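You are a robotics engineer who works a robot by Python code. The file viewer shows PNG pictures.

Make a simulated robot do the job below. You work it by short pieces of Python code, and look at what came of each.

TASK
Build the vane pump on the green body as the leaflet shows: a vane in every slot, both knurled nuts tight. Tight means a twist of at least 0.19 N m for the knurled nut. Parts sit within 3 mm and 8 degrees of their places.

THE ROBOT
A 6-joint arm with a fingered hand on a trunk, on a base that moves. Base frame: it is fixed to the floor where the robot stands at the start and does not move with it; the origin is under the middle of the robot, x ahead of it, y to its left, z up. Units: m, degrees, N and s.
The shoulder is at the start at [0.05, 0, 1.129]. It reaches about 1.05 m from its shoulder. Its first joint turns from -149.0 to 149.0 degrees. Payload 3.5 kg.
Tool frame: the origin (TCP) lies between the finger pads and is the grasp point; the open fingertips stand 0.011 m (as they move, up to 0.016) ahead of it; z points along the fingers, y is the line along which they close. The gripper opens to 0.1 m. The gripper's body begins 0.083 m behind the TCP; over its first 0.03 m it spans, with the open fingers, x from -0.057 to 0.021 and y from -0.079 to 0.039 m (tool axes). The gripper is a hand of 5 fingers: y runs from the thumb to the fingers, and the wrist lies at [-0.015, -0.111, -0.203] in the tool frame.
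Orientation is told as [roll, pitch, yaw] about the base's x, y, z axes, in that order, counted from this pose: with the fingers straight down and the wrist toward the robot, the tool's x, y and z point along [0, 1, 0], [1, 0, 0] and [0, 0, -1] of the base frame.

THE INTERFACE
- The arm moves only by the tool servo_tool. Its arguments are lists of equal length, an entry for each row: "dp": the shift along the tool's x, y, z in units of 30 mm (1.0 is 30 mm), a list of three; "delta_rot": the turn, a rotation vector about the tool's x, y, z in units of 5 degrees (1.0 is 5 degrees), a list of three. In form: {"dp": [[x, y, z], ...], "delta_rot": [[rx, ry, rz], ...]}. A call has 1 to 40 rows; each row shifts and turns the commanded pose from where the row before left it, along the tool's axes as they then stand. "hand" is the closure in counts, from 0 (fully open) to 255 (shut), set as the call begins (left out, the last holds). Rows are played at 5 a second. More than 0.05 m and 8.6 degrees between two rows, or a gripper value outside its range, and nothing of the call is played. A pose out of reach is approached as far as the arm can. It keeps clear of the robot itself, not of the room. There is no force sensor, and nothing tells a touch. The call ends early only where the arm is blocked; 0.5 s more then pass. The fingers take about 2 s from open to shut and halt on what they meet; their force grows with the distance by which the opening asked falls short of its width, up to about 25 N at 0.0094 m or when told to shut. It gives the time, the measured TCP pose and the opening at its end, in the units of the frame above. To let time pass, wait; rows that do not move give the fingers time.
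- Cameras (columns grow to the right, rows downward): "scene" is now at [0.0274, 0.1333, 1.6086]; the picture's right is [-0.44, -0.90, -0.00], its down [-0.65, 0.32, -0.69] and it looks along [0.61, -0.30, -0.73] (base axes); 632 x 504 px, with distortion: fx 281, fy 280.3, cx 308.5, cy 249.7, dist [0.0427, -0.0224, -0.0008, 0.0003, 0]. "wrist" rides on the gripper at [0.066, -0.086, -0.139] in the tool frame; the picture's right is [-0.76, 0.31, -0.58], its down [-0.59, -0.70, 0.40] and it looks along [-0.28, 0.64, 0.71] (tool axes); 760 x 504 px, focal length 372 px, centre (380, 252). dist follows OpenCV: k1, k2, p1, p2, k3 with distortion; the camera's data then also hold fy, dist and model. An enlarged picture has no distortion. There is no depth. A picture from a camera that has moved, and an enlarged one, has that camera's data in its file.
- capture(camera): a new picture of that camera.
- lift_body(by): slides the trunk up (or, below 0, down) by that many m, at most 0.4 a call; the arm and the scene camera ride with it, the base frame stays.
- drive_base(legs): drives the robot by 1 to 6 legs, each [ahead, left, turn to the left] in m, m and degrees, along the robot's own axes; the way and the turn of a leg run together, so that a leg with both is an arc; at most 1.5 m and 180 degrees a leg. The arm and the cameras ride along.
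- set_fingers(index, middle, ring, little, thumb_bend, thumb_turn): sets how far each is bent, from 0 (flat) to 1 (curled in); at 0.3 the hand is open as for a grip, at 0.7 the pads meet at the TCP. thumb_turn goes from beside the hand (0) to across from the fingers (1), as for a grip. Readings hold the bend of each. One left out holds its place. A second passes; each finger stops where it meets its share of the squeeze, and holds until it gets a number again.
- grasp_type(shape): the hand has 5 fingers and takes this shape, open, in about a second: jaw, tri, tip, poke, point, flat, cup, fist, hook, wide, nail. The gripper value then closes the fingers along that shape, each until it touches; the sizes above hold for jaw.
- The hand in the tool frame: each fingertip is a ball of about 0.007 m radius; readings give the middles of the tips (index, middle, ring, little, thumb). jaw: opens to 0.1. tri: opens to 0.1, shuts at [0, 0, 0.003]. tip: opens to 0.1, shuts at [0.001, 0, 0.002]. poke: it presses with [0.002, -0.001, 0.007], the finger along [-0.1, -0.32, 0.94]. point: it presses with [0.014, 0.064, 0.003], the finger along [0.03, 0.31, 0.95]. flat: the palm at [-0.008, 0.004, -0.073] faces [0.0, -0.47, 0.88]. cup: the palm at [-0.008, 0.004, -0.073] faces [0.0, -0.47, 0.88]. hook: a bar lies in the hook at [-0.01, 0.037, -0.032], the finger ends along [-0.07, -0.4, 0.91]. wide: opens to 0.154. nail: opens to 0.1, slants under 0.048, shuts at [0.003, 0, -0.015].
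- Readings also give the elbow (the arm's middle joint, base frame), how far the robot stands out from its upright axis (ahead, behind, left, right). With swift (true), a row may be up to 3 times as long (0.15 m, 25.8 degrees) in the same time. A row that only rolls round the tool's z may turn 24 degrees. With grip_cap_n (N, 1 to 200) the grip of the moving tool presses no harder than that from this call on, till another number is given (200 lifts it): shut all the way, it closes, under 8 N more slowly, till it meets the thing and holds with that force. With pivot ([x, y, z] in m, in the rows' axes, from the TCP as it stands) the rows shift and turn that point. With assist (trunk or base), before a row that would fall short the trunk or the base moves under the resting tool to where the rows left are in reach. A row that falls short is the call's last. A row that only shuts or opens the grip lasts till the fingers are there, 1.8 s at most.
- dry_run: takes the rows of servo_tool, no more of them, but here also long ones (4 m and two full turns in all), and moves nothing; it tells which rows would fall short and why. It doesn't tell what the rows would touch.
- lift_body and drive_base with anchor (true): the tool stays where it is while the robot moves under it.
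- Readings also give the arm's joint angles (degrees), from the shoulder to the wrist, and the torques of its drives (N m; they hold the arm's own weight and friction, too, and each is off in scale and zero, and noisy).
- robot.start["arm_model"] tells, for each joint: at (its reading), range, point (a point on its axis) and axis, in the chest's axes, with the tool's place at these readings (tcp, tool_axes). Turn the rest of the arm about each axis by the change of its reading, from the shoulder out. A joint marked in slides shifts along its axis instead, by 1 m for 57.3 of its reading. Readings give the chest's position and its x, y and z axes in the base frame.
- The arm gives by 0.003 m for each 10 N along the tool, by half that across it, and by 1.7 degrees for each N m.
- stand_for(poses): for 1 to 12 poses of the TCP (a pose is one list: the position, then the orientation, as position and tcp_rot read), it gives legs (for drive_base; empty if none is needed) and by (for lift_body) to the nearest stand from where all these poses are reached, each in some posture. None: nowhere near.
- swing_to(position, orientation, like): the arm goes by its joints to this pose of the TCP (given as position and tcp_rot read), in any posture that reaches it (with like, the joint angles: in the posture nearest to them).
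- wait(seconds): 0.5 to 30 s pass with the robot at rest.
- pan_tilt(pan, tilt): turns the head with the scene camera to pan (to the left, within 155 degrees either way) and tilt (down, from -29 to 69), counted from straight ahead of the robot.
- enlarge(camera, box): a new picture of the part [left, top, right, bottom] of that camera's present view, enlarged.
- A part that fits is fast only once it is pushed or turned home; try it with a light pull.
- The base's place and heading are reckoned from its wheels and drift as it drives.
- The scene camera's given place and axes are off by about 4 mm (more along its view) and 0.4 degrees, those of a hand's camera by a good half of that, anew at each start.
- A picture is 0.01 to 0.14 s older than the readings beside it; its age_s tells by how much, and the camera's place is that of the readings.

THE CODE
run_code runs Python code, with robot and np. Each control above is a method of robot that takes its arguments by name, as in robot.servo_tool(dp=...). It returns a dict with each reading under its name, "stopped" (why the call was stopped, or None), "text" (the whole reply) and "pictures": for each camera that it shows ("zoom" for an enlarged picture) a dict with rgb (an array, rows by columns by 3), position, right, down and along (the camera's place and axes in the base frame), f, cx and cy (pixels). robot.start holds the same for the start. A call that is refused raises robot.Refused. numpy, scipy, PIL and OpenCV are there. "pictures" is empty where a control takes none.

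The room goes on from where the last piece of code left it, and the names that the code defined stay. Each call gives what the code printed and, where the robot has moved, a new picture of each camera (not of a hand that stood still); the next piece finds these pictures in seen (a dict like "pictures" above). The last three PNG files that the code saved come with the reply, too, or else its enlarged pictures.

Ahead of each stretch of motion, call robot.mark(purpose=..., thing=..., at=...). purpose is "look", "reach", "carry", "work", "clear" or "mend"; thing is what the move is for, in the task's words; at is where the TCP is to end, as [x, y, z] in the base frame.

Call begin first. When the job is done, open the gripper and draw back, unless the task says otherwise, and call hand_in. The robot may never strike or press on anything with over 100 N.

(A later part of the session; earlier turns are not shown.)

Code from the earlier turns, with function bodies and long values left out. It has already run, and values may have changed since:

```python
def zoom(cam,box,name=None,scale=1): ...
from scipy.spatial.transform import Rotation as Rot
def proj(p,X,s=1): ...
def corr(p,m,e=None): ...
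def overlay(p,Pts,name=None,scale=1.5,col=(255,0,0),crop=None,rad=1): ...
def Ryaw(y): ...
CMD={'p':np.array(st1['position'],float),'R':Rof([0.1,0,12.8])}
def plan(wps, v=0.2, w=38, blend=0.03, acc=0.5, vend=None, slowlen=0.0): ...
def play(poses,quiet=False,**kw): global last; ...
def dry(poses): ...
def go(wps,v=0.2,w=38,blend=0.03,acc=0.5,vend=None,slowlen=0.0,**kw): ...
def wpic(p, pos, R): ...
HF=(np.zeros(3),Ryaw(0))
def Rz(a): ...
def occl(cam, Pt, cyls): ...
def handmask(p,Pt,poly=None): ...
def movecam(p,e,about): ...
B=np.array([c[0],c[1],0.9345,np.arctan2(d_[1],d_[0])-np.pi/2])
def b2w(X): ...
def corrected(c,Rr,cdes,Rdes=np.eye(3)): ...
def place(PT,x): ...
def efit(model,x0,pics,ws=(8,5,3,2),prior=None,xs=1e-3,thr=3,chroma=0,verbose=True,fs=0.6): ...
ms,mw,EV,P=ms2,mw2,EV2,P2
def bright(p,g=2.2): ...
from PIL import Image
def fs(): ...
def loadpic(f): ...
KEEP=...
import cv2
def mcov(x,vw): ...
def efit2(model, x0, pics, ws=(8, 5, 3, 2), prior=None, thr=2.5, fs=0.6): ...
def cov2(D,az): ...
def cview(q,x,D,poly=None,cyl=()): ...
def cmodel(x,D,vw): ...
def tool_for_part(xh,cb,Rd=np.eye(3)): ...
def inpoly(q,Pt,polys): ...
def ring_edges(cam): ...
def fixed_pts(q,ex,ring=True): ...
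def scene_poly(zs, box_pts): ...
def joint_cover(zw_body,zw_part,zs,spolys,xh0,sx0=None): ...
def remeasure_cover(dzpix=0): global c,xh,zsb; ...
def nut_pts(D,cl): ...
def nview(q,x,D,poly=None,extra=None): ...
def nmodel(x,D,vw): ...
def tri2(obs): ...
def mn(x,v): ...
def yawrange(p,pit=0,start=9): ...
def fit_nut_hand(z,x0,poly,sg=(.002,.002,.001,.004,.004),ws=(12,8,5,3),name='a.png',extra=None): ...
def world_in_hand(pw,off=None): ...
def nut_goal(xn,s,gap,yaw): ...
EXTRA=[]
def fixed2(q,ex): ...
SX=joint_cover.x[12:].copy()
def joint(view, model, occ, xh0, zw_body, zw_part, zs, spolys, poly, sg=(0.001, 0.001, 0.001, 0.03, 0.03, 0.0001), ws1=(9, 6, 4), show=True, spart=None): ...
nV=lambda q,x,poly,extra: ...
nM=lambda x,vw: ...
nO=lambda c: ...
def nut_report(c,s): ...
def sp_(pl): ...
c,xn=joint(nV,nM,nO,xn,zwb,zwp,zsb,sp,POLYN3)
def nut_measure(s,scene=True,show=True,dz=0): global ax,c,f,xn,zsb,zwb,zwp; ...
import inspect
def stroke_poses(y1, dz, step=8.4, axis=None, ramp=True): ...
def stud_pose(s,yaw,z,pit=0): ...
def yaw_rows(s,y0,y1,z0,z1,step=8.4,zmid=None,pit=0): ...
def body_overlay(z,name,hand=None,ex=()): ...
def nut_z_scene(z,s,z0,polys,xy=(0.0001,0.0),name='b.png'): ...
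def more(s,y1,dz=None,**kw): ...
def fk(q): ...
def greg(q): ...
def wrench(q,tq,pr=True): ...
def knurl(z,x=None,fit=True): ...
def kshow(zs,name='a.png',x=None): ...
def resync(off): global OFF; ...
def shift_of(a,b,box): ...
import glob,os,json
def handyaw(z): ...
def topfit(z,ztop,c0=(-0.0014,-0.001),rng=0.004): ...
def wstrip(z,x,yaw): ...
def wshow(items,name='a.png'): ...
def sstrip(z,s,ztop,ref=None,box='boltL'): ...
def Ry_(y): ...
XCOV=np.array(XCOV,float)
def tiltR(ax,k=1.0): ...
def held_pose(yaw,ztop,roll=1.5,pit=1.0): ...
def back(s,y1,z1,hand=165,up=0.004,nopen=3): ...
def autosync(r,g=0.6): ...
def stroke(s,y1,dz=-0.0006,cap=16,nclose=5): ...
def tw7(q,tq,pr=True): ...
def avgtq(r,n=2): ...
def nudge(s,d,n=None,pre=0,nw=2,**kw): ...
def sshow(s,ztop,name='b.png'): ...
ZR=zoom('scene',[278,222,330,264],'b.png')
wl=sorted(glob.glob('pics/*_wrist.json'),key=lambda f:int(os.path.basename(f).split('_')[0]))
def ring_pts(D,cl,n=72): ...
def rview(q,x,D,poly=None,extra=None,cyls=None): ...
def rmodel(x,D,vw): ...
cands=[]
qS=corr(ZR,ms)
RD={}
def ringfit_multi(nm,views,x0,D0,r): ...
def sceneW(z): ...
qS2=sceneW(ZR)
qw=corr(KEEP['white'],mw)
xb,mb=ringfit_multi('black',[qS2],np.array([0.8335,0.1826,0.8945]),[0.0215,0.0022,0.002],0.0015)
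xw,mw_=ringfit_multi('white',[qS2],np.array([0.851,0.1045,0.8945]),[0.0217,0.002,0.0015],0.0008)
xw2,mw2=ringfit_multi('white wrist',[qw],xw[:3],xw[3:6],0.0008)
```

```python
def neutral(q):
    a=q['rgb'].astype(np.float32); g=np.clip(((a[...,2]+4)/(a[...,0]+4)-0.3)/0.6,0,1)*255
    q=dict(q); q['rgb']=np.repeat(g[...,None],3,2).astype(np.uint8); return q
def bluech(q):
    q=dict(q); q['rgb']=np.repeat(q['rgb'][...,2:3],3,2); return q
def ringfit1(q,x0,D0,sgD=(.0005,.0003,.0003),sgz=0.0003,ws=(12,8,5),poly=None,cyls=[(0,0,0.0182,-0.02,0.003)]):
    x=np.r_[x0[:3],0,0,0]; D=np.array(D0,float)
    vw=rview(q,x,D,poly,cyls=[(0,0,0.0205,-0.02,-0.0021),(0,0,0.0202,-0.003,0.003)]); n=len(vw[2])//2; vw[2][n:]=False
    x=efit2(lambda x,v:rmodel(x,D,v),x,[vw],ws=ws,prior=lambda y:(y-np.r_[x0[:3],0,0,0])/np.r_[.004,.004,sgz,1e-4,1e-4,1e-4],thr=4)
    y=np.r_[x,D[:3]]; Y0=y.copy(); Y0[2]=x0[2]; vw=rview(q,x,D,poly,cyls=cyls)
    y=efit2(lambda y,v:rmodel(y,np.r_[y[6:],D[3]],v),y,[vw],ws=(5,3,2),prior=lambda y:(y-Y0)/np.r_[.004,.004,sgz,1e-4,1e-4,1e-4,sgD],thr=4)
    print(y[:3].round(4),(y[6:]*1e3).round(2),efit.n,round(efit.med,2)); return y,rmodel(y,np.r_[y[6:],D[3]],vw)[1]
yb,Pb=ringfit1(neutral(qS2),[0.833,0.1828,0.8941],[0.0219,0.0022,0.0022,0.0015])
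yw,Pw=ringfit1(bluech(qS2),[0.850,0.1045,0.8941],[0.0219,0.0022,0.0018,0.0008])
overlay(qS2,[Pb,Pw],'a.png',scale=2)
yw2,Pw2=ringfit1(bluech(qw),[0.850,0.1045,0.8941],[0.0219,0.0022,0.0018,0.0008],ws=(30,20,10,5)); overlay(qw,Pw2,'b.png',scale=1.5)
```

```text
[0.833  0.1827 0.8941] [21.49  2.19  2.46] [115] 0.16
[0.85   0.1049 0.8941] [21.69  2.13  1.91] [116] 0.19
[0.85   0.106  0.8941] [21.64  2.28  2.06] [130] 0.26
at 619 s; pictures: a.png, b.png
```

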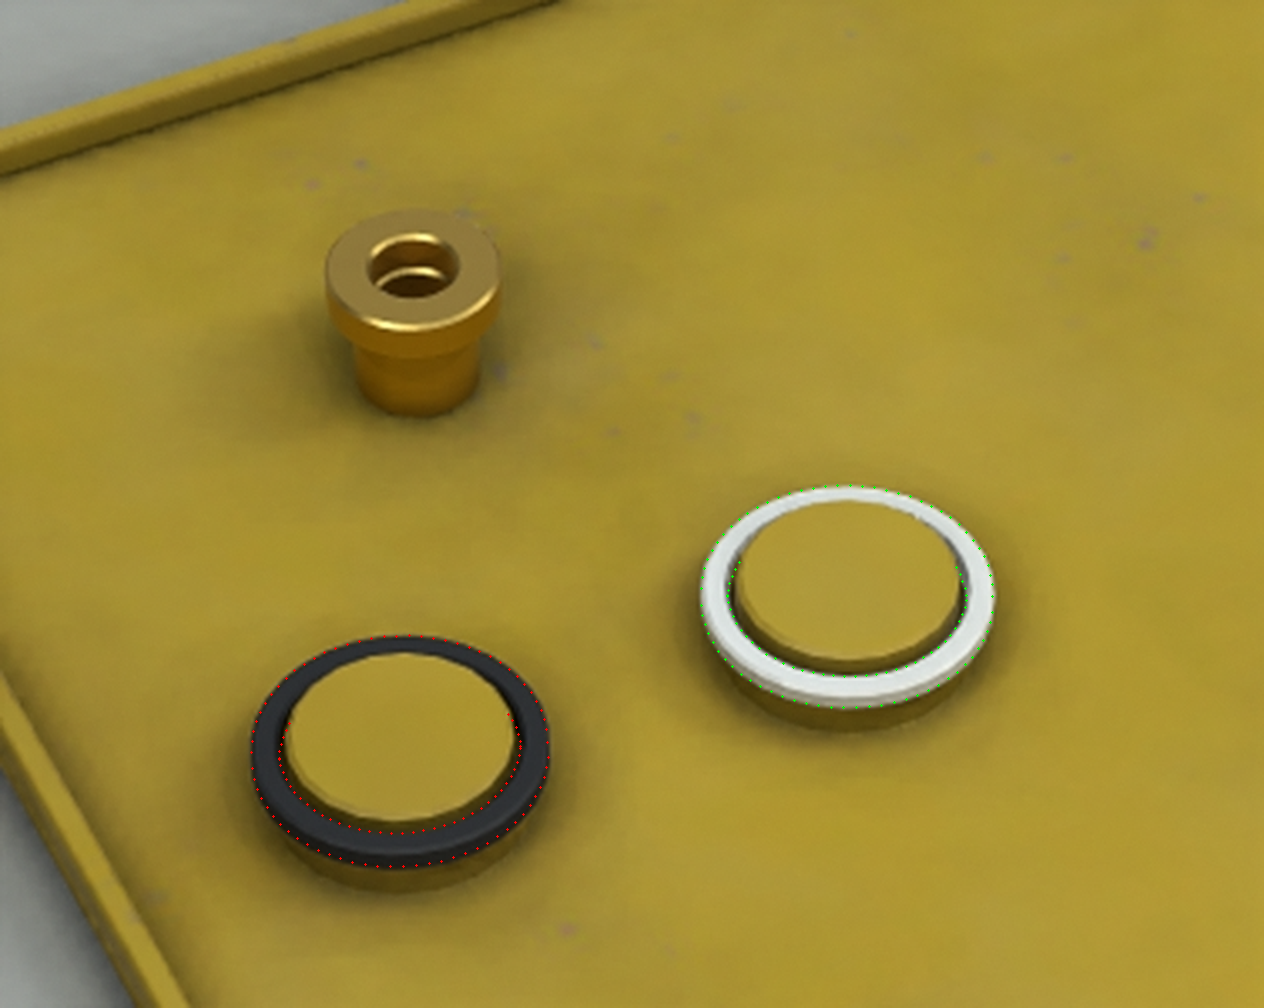

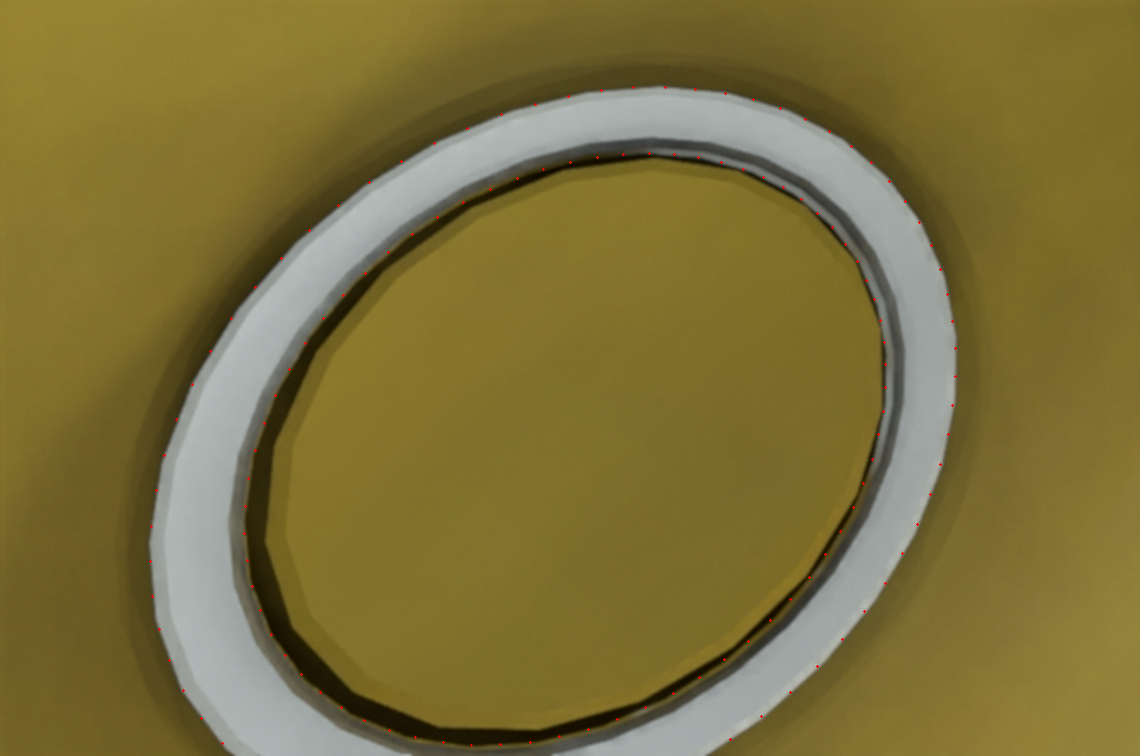

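```python
RING={'black':(np.array([0.833,0.183,0.8943]),np.array([0.02165,0.00225,0.0023,0.0012])),'white':(np.array([0.850,0.1053,0.8941]),np.array([0.02165,0.00225,0.002,0.0008]))}
EXTRA[:]=[(0,s*.0375,.0128,.0595,.073) for s in (1,-1)]+[(0,s*.0375,.0068,.038,.06) for s in (1,-1)]
resync([-0.0003,-0.0009,-0.0005])
pr=RING['black'][0]; hov=pr+[0,0,0.0235]
up=CMD['p']+[0,0,0.028]
ps=plan([(up,20),(np.array([0.76,0.0,1.03]),12),(hov+[-0.005,-0.02,0.04],9),(hov,9)],v=0.22,blend=[0.012,0.1,0.03])
t_=dry(ps); print(len(ps),t_.split('\n')[0]); assert t_.startswith('every')
robot.mark(purpose='reach',thing='black O-ring',at=hov.tolist())
play(ps[:2],quiet=True); r=play(ps[2:],hand=100); fs(); print(r['fingertips'])
zh=zoom('wrist',[255,260,445,420],'a.png')
```

```text
14 every row is in reach
t=623.4 rows=12 pos=[0.8319, 0.1806, 0.9168] rot=[0.2, 0.2, 8.9] err_mm=[-1.1 -2.4 -1. ] err_deg=[ 0.17  0.23 -0.1 ] w=0.0608 stop=None
   q=[14.8, 81.0, 0.0, 5.4, 9.4, -45.1, -15.4] tq=[1.1, 22.34, 0.19, -3.98, 0.25, 0.98, -0.07] chestz=1.2112
623.4 w 0.0608 [0.46, 0.46, 0.94, 0.96, 0.45, 1.0] [0.0084, 0.0376, 0.0039] [0.0003, -0.0386, 0.0036]
[[0.0084, 0.0376, 0.0039], [-0.0087, 0.0368, 0.0036], [-0.0237, -0.0162, -0.041], [-0.0328, -0.0144, -0.0487], [0.0003, -0.0386, 0.0036]]
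at 623 s; pictures: scene, wrist, a.png
```

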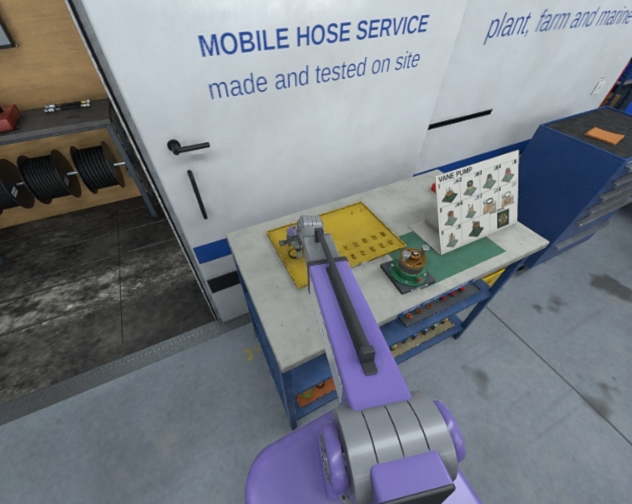

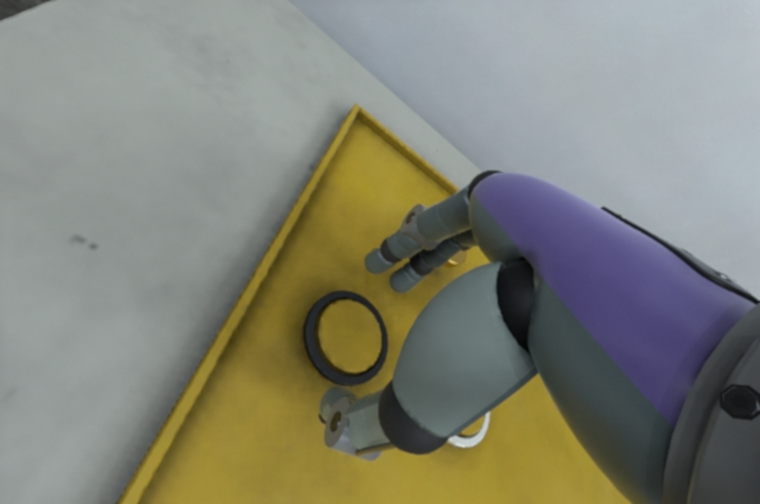

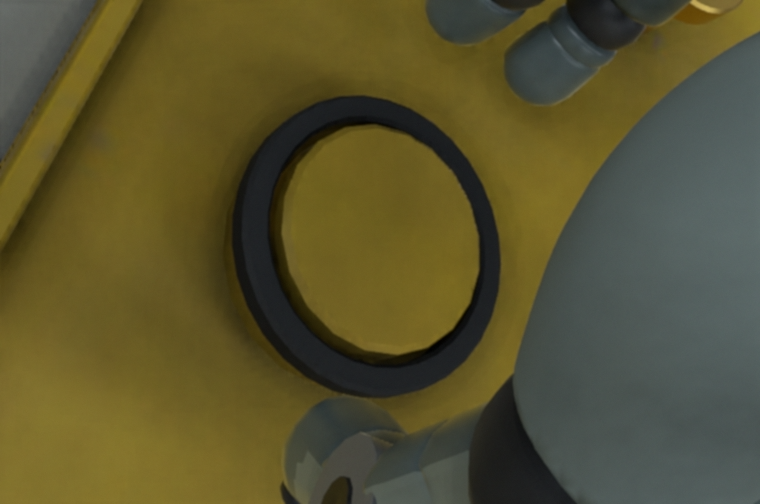

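```python
def fit_ring_hand(z,x0,nm,poly=None,sg=(.003,.003,.002,.003,.003),ws=(14,9,5),cyls=None,name='a.png',freeD=False,prep=None):
    D=RING[nm][1]; q0=wpic(z,*HF); q=(prep or (neutral if nm=='black' else bluech))(q0); x=np.array(x0,float); x0=x.copy(); S=np.r_[sg,1e-4]
    vw=rview(q,x,D,poly); n=len(vw[2])//2; vw[2][n:]=False
    x=efit2(lambda x,v:rmodel(x,D,v),x,[vw],ws=ws,prior=lambda y:(y-x0)/S,thr=4)
    vw=rview(q,x,D,poly,cyls=cyls)
    x=efit2(lambda x,v:rmodel(x,D,v),x,[vw],ws=(4,3,2),prior=lambda y:(y-x0)/S,thr=4)
    print('ring in hand',(x[:3]*1e3).round(2),np.degrees(x[3:5]).round(2),'n',efit.n,'med %.2f'%efit.med,'sd',(efit.sd[:3]*1e3).round(2),np.degrees(efit.sd[3:5]).round(2))
    if name: overlay(bright(q0),rmodel(x,D,vw)[1],name,scale=1.5)
    return x
POST=[(0,0,0.0182,-0.02,0.0035)]
x0=world_in_hand(pr); print(x0)
xr=fit_ring_hand(zh,x0,'black',cyls=POST)
zs_=zoom('scene',[272,222,324,264],'b.png')
```

```text
[ 0.      0.     -0.0235  0.      0.      0.    ]
ring in hand [ -0.79   0.95 -22.01] [-0.03  0.04] n [111] med 0.24 sd [0.09 0.08 0.18] [0.14 0.13]
at 623 s; pictures: a.png, b.png
```

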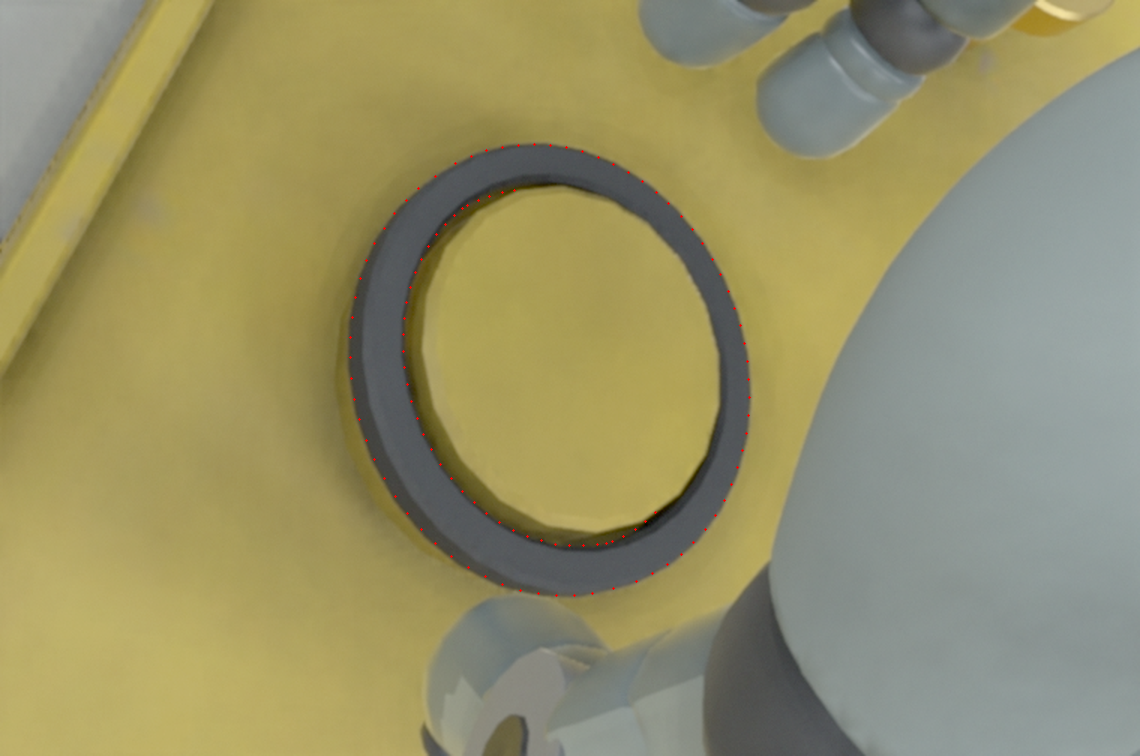

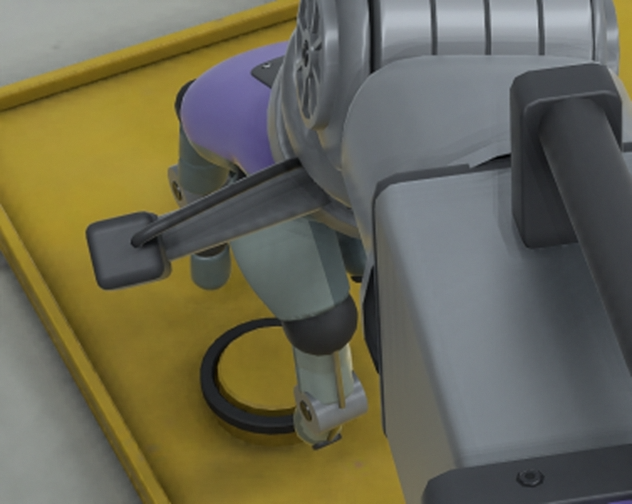

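```python
g=CMD['p']+Rz(np.radians(9))@(xr[:3]-[-0.001,-0.0002,-0.0034])
robot.mark(purpose='reach',thing='black O-ring',at=g.tolist())
r=go([(g,9)],v=0.05,hand=112); print(r['fingertips'])
ZH=[290,255,450,395]
zh=zoom('wrist',ZH)
POLYR=np.array([(470,165),(400,210),(355,250),(358,282),(385,280),(412,296),(422,300),(397,345),(390,375),(350,375),(322,385),(318,440),(400,504),(760,504),(760,290)],np.float32)
xr=fit_ring_hand(zh,np.r_[-0.001,-0.0002,-0.0034,0,0,0],'black',poly=POLYR,cyls=POST)
```

```text
t=624.5 rows=3 pos=[0.8328, 0.1819, 0.8999] rot=[0.3, 0.2, 8.9] err_mm=[-0.2 -2.3  0.7] err_deg=[ 0.27  0.24 -0.1 ] w=0.0563 stop=None
   q=[14.8, 79.3, 0.0, 5.6, 9.7, -43.4, -15.8] tq=[0.57, 21.27, 0.49, -4.69, 0.3, 1.0, -0.03] chestz=1.2112
[[0.0084, 0.0349, 0.0039], [-0.0088, 0.0353, 0.0038], [-0.0225, -0.0166, -0.0405], [-0.0328, -0.0144, -0.0487], [0.0, -0.0364, 0.0035]]
ring in hand [-1.34  0.66 -3.93] [0.03 0.02] n [83] med 0.40 sd [0.12 0.09 0.21] [0.15 0.13]
at 625 s; pictures: scene, wrist, a.png
```

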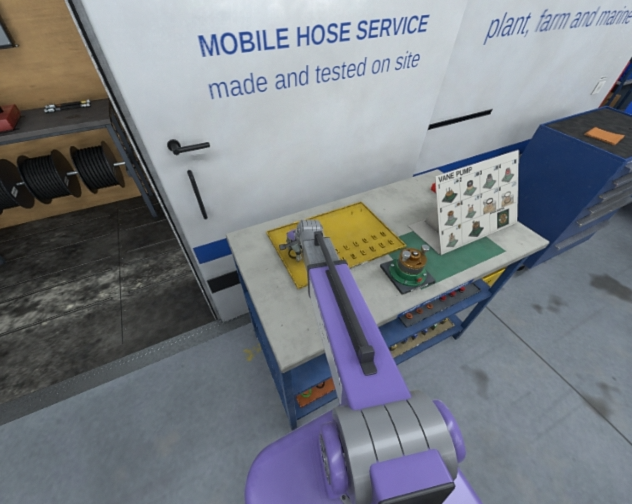

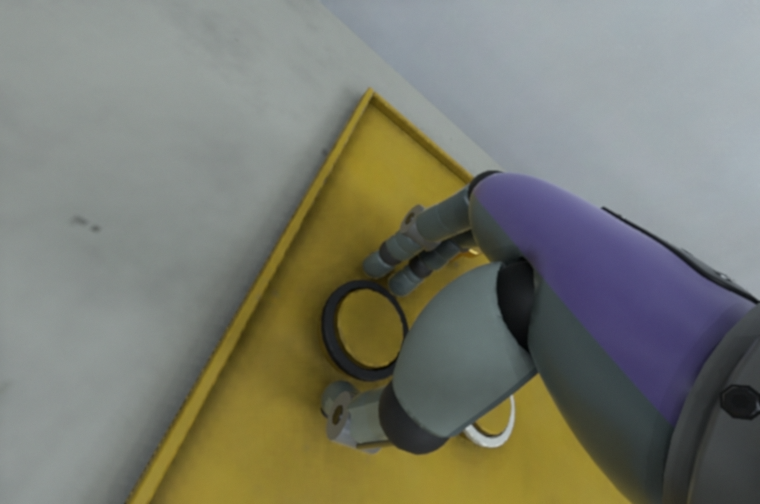

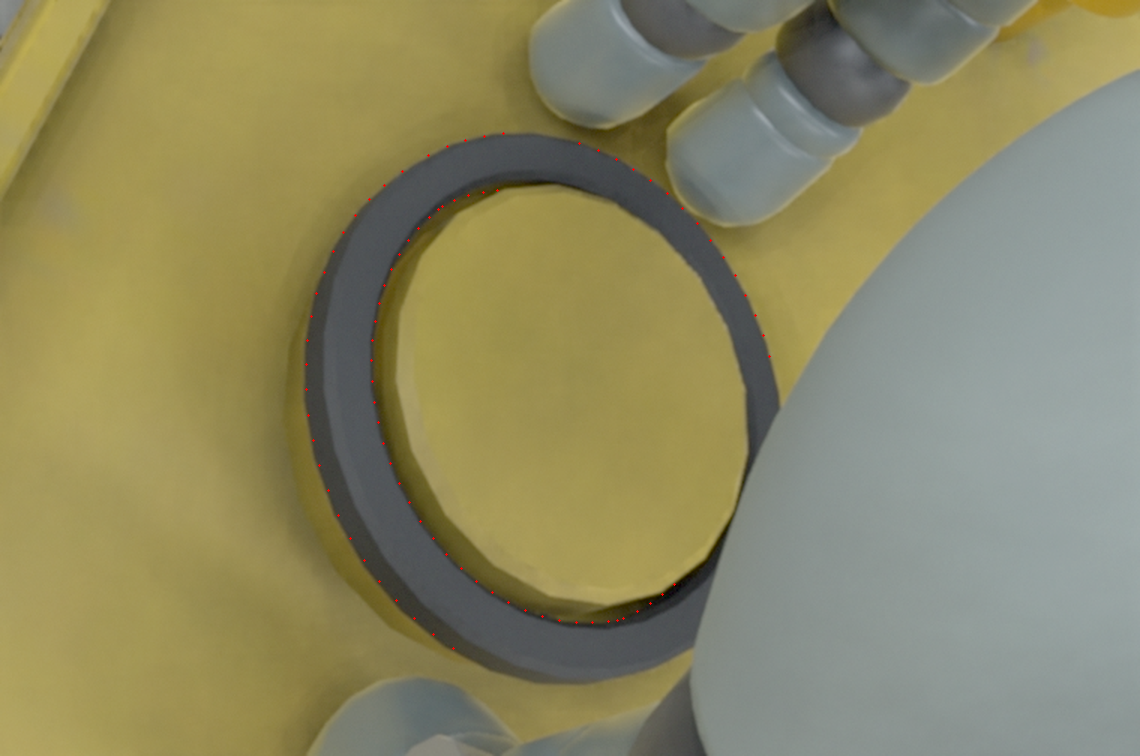

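```python
g=CMD['p']+Rz(np.radians(9))@np.array([-0.0002,0.0007,-0.0007])
robot.mark(purpose='reach',thing='black O-ring',at=g.tolist())
r=play([(g,CMD['R'])]*7,hand=255,grip_cap_n=10); print(r['fingertips'],r['grip_width'])
zh=zoom('wrist',ZH)
POLYR=np.array([(470,165),(400,210),(355,255),(358,287),(385,285),(412,300),(422,300),(397,345),(390,372),(350,370),(322,378),(318,440),(400,504),(760,504),(760,290)],np.float32)
xr=fit_ring_hand(zh,np.r_[-0.001,0,-0.0034,0,0,0],'black',poly=POLYR,cyls=POST,sg=(.002,.002,.002,.03,.03))
```

```text
t=626.4 rows=7 pos=[0.8326, 0.1823, 0.8995] rot=[0.2, 0.1, 8.9] err_mm=[-0.1 -2.5  1. ] err_deg=[ 0.18  0.13 -0.1 ] w=0.0405 stop=None
   q=[14.7, 79.2, 0.0, 5.5, 9.7, -43.3, -15.7] tq=[0.26, 20.65, 0.41, -5.83, 0.24, 0.31, -0.02] chestz=1.2112
[[0.0079, 0.0248, 0.0046], [-0.0084, 0.024, 0.0035], [-0.0233, -0.0176, -0.0459], [-0.031, -0.0167, -0.0537], [-0.0004, -0.0316, 0.0034]] 0.0405
ring in hand [-3.06  1.21 -3.32] [0.41 0.18] n [67] med 0.42 sd [0.2  0.13 0.33] [0.28 0.28]
at 626 s; pictures: scene, wrist, a.png
```

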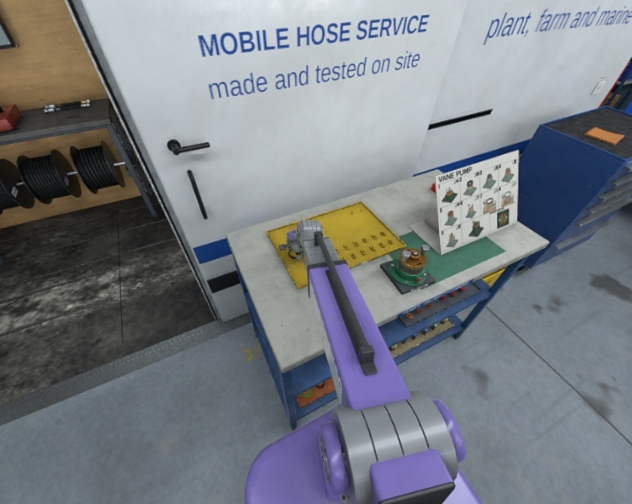

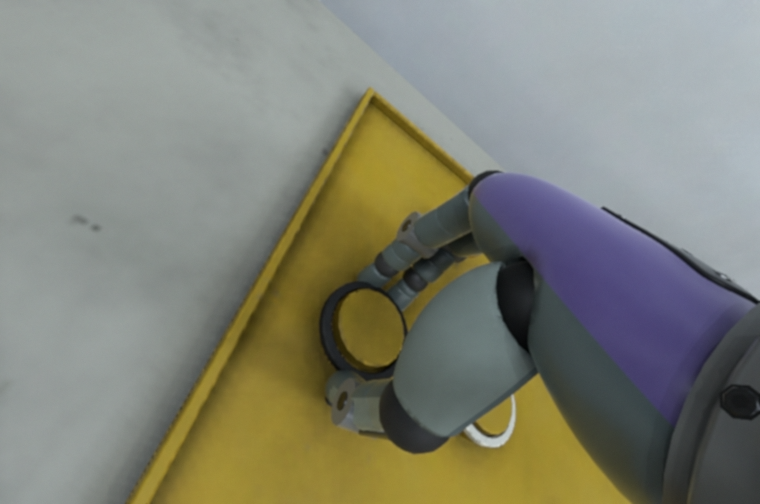

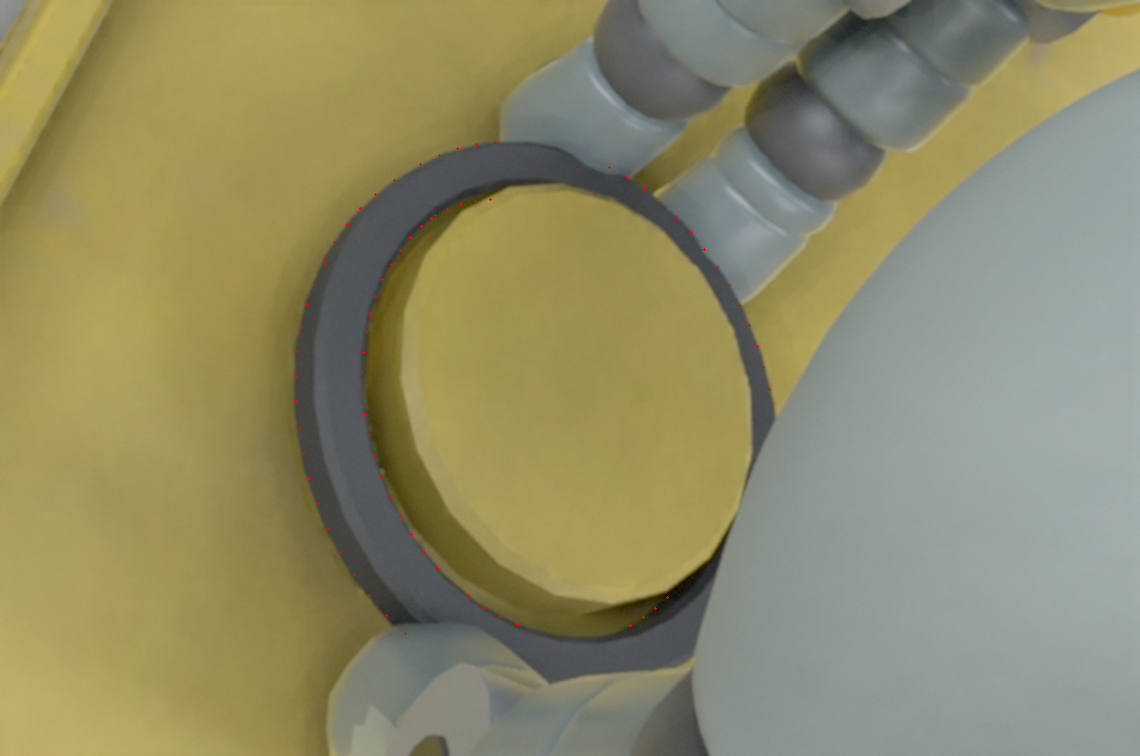

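```python
p0=CMD['p'].copy(); fx=Rz(np.radians(9))@np.array([0.001,-0.0003,0])
ps=[(p0+fx+[0,0,h],CMD['R']) for h in (0.0005,0.003,0.007,0.013,0.02,0.025)]
robot.mark(purpose='carry',thing='black O-ring',at=ps[-1][0].tolist())
r=play(ps); print(r['fingertips'],r['grip_width'])
zh=zoom('wrist',ZH)
xr=fit_ring_hand(zh,xr,'black',poly=POLYR,sg=(.002,.002,.002,.05,.05))
```

```text
t=628.0 rows=6 pos=[0.8333, 0.1832, 0.9223] rot=[0.2, 0.2, 8.9] err_mm=[-0.5 -1.5 -1.2] err_deg=[ 0.17  0.23 -0.1 ] w=0.0397 stop=None
   q=[14.6, 81.6, 0.0, 5.3, 9.1, -45.8, -14.9] tq=[0.13, 22.6, 0.41, -3.54, 0.25, 0.95, -0.02] chestz=1.2112
[[0.0079, 0.0248, 0.0046], [-0.009, 0.0231, 0.0037], [-0.0237, -0.0196, -0.0544], [-0.0313, -0.0167, -0.0633], [-0.0004, -0.0316, 0.0034]] 0.0397
ring in hand [-3.99  1.77 -2.6 ] [-0.27  0.12] n [96] med 0.29 sd [0.18 0.13 0.29] [0.22 0.19]
at 628 s; pictures: scene, wrist, a.png
```

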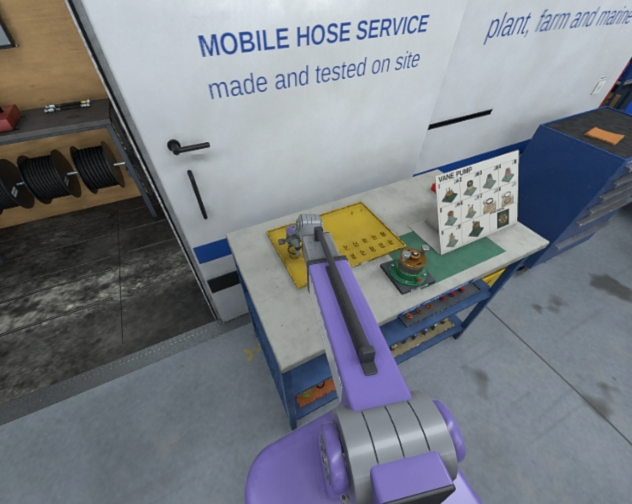

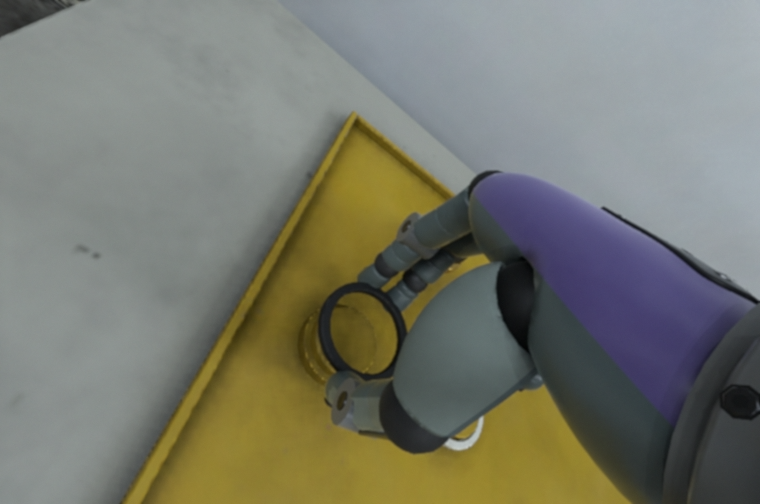

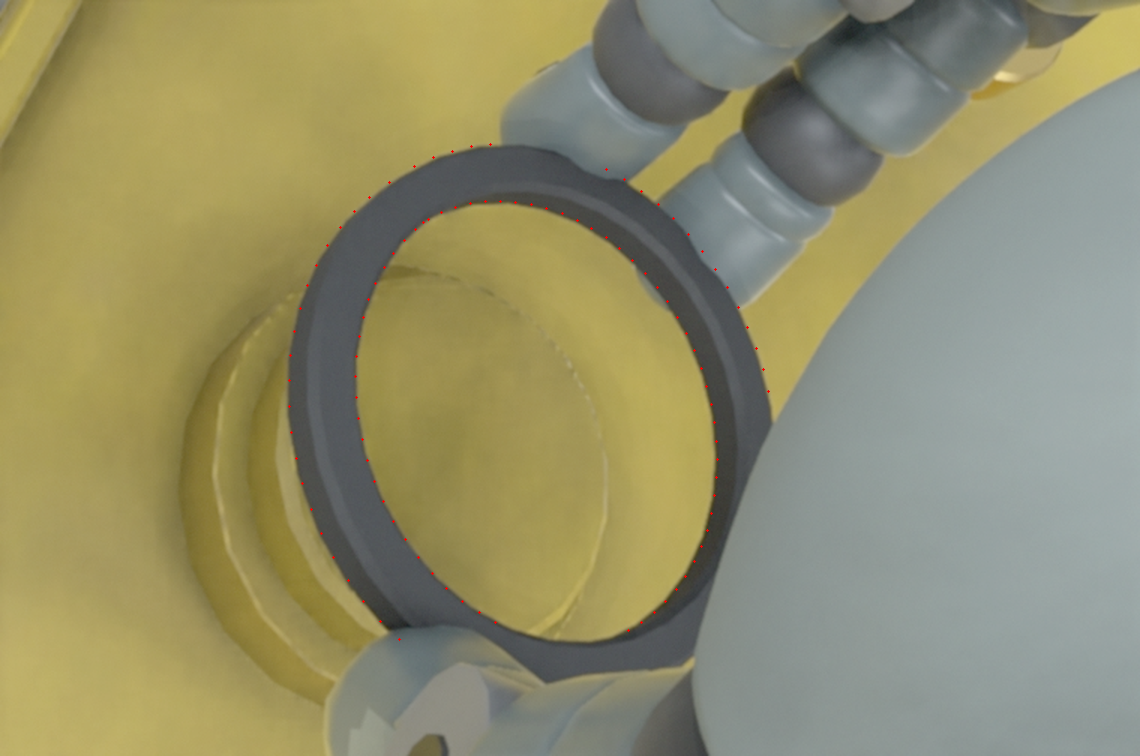

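```python
resync([-0.0004,-0.0008,-0.0002])
CB=np.array([XCOV[0],XCOV[1],0])
def ring_goal(xh,zc,yaw=9.16):
    Rh=Rot.from_euler('xyz',[xh[3],xh[4],0]).as_matrix(); Q=Rz(np.radians(yaw))@Rh.T
    return b2w(CB*0.6+[0,0,zc])-Q@xh[:3],Q@Ryaw(0)
xr_=xr.copy(); xr_[:3]=[-0.0037,0.0015,-0.003]; xr_[3:]=0
p,R=ring_goal(xr_,0.0785)
ps=plan([(np.array([0.80,0.10,1.0]),9),(p+[0.035,0.03,0.016],R),(p+[0,0,0.01],R),(p,R)],v=0.2,blend=[0.07,0.03,0.008],vend=0.03,slowlen=0.006)
t_=dry(ps); print(len(ps),t_.split('\n')[0]); assert t_.startswith('every')
robot.mark(purpose='carry',thing='black O-ring',at=p.tolist())
r=play(ps); print(r['fingertips'])
zwp=zoom('wrist',ZH,'a.png'); zwb=zoom('wrist',[130,240,480,504],'b.png'); zsb=zoom('scene',[384,228,444,290],'c.png')
```

```text
15 every row is in reach
t=632.3 rows=15 pos=[0.6584, -0.1969, 1.0144] rot=[0.3, 0.2, 8.9] err_mm=[ 1.2 -0.8 -0.9] err_deg=[ 0.26  0.24 -0.26] w=0.0391 stop=None
   q=[58.1, 90.9, 0.0, 4.5, 31.1, -70.5, -59.5] tq=[-0.46, 20.73, 0.61, 0.47, 0.7, 0.64, -0.1] chestz=1.2105
[[0.0089, 0.0239, 0.0041], [-0.009, 0.0231, 0.0037], [-0.0235, -0.0192, -0.0551], [-0.0313, -0.0167, -0.0633], [-0.0004, -0.0316, 0.0034]]
at 632 s; pictures: scene, wrist, a.png, b.png, c.png
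```

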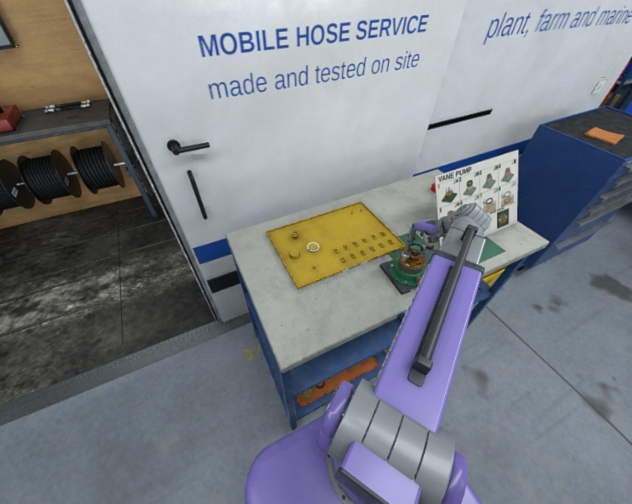

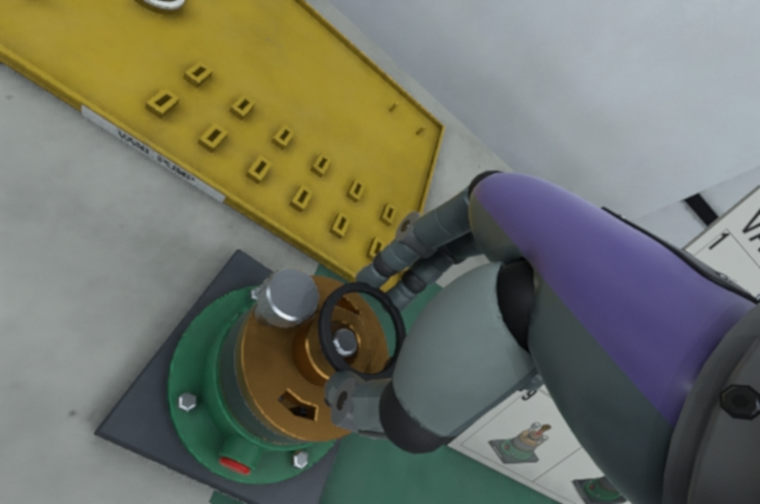

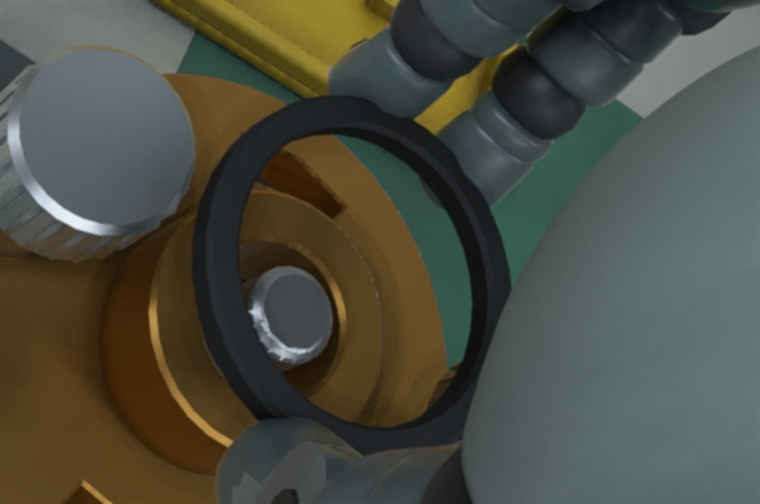

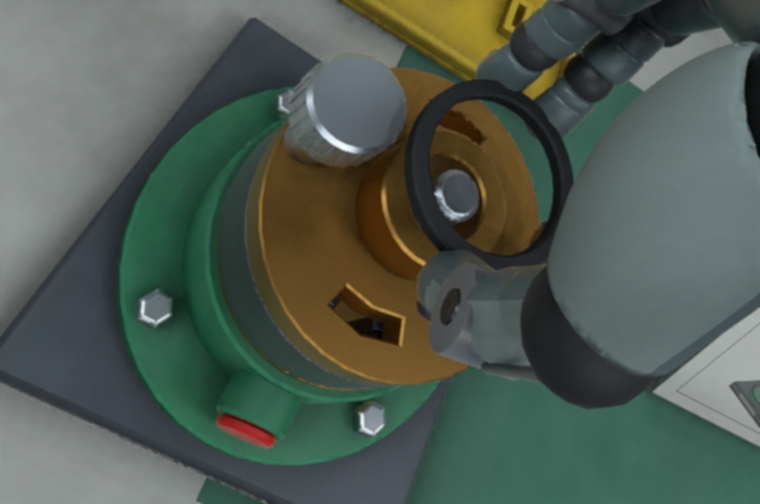

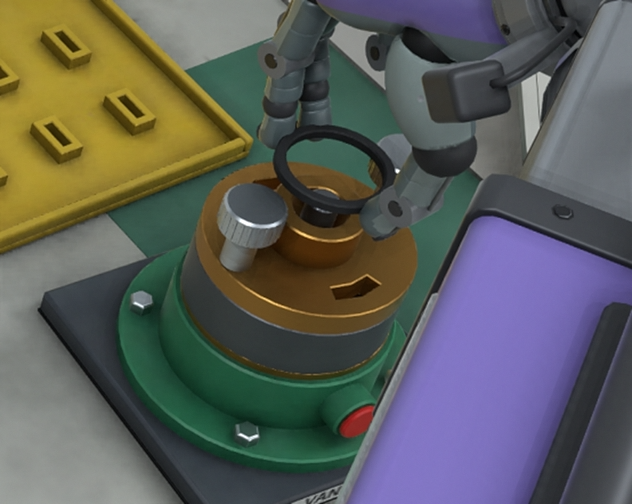

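```python
def ring_measure(nm,spolys,show=True,WBx=[130,240,480,504],new=True,cyls=None,spart=None):
    global c,xr,zwp,zwb,zsb
    D=RING[nm][1]
    if new: zwp=zoom('wrist',ZH); zwb=zoom('wrist',WBx); zsb=zoom('scene',[384,228,444,290])
    rV=lambda q,x,poly,extra: rview(q,x,D,poly,extra,cyls=cyls)
    rM=lambda x,vw: rmodel(x,D,vw)
    rO=lambda c:[(c[0],c[1],0.0248,c[2]-0.003,c[2]+0.003)]
    c,xr=joint(rV,rM,rO,xr,zwb,zwp,zsb,spolys,POLYR,sg=(.001,.001,.0015,.03,.03,1e-4),ws1=(7,5,4),show=show,spart=spart)
    ax=Rot.from_euler('xyz',c[3:]).as_matrix()[:,2]
    print('ring centre',(c[:3]*1e3).round(2),'lean',np.degrees(ax[:2]).round(2)); return c,ax
spr=[np.array([(470,175),(425,290),(330,504),(700,504),(700,0),(380,0),(410,160),(385,190),(355,205),(360,240),(400,245)]),np.array([(255,0),(255,150),(295,150),(300,125),(335,122),(345,0)])]
xr=xr_.copy()
c,ax=ring_measure('black',spr,new=False)
```

```text
n [159, 99, 158, 115] med 0.22 hand off [0.52 0.34 0.9 ] in hand [-3.46  1.65 -3.92] [ 1.19  0.2  -0.  ]
ring centre [ 0.93  0.8  78.5 ] lean [ 0.44 -1.16]
at 632 s; pictures: a.png, b.png
```

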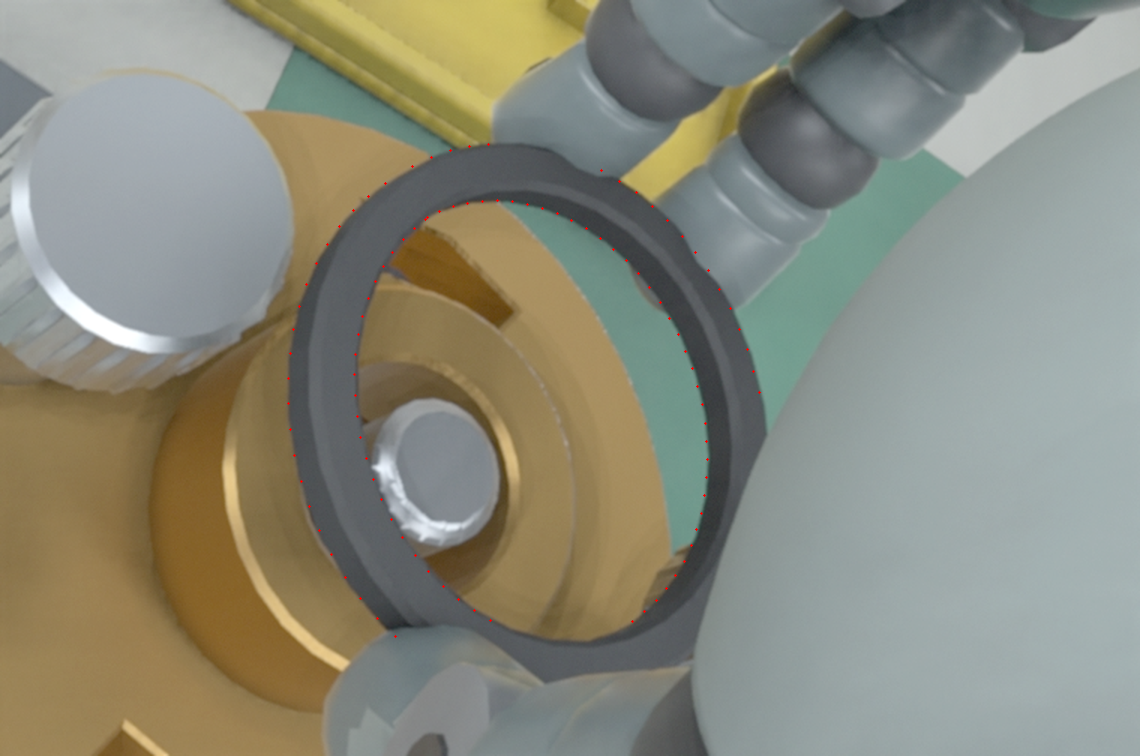

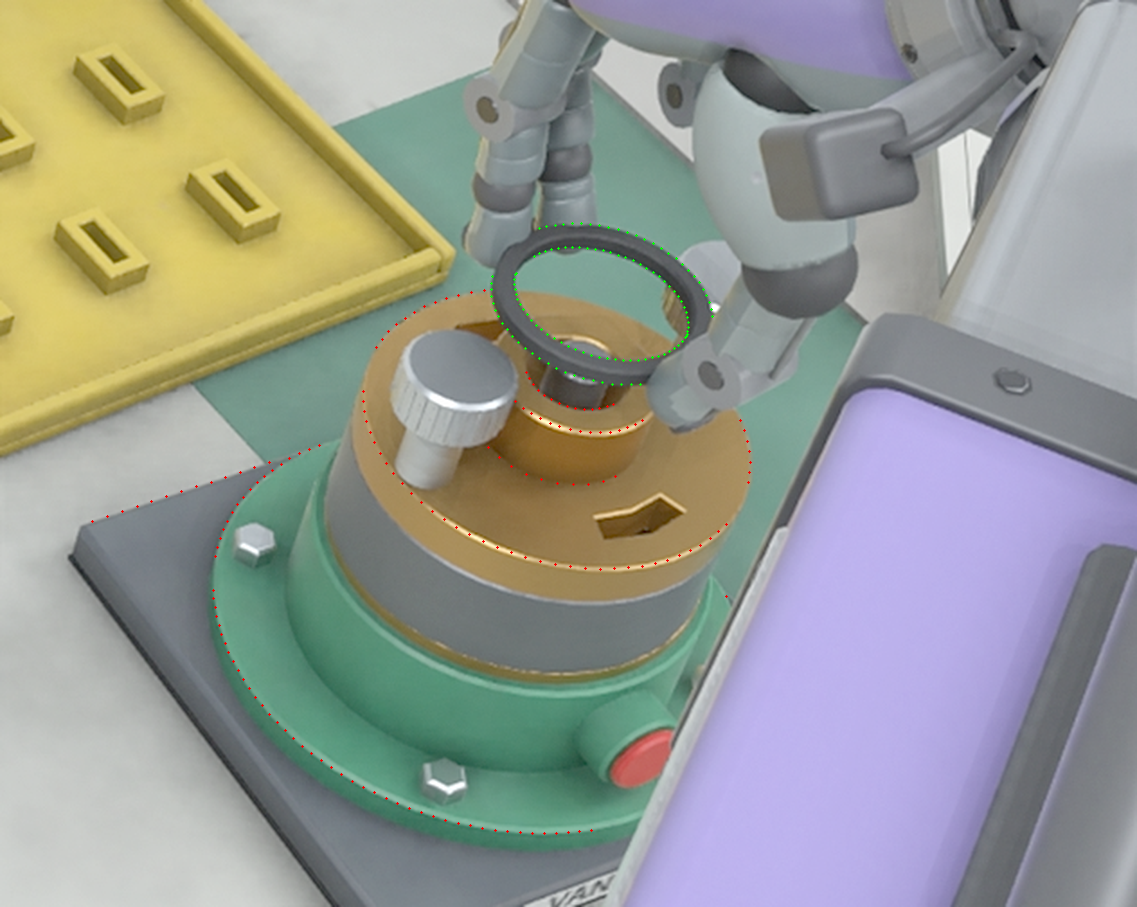

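```python
OFF=joint.off.copy()
p1,R1=corrected(c[:3],tiltR(ax,0.6),np.array([0.0002,0.0003,0.0775])); p2=p1-[0,0,0.0165]
ps=[(p1,R1)]+[(p1-[0,0,h],R1) for h in (0.002,0.0045,0.008,0.012,0.015,0.0165)]
assert dry(ps).startswith('every')
robot.mark(purpose='carry',thing='black O-ring',at=p2.tolist())
r=play(ps); tw7(r['joint angles'],r['joint torques'])
spr2=[a+[0,0] for a in spr]; spr2[0]=np.array([(470,175),(425,290),(330,504),(700,504),(700,0),(370,0),(400,185),(375,215),(345,230),(350,270),(400,275)]); spr2[1]=np.array([(245,0),(245,180),(290,180),(295,152),(330,150),(340,0)])
NUTL=np.array([(215,182),(290,182),(290,250),(215,275)])
c,ax=ring_measure('black',spr2,spart=spr2+[NUTL])
```

```text
t=634.1 rows=7 pos=[0.6579, -0.1991, 0.998] rot=[-0.7, -0.1, 9.2] err_mm=[ 1.4 -2.5  0.2] err_deg=[-0.03  0.16  0.04] w=0.0391 stop=None
   q=[58.2, 89.1, 0.0, 4.3, 31.5, -68.3, -61.3] tq=[0.5, 20.74, 0.51, -0.79, 0.8, 0.58, -0.05] chestz=1.2105
   F tool [-0.2 -0.1  1. ] d7 -0.03 twist(j7) -0.04 Mz -0.05
n [136, 93, 122, 78] med 0.22 hand off [ 0.73 -0.08  0.36] in hand [-3.07  1.36 -4.33] [ 1.44  0.37 -0.  ]
ring centre [ 0.73 -0.48 60.04] lean [ 0.24 -0.59]
at 634 s; pictures: scene, wrist, a.png, b.png
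```

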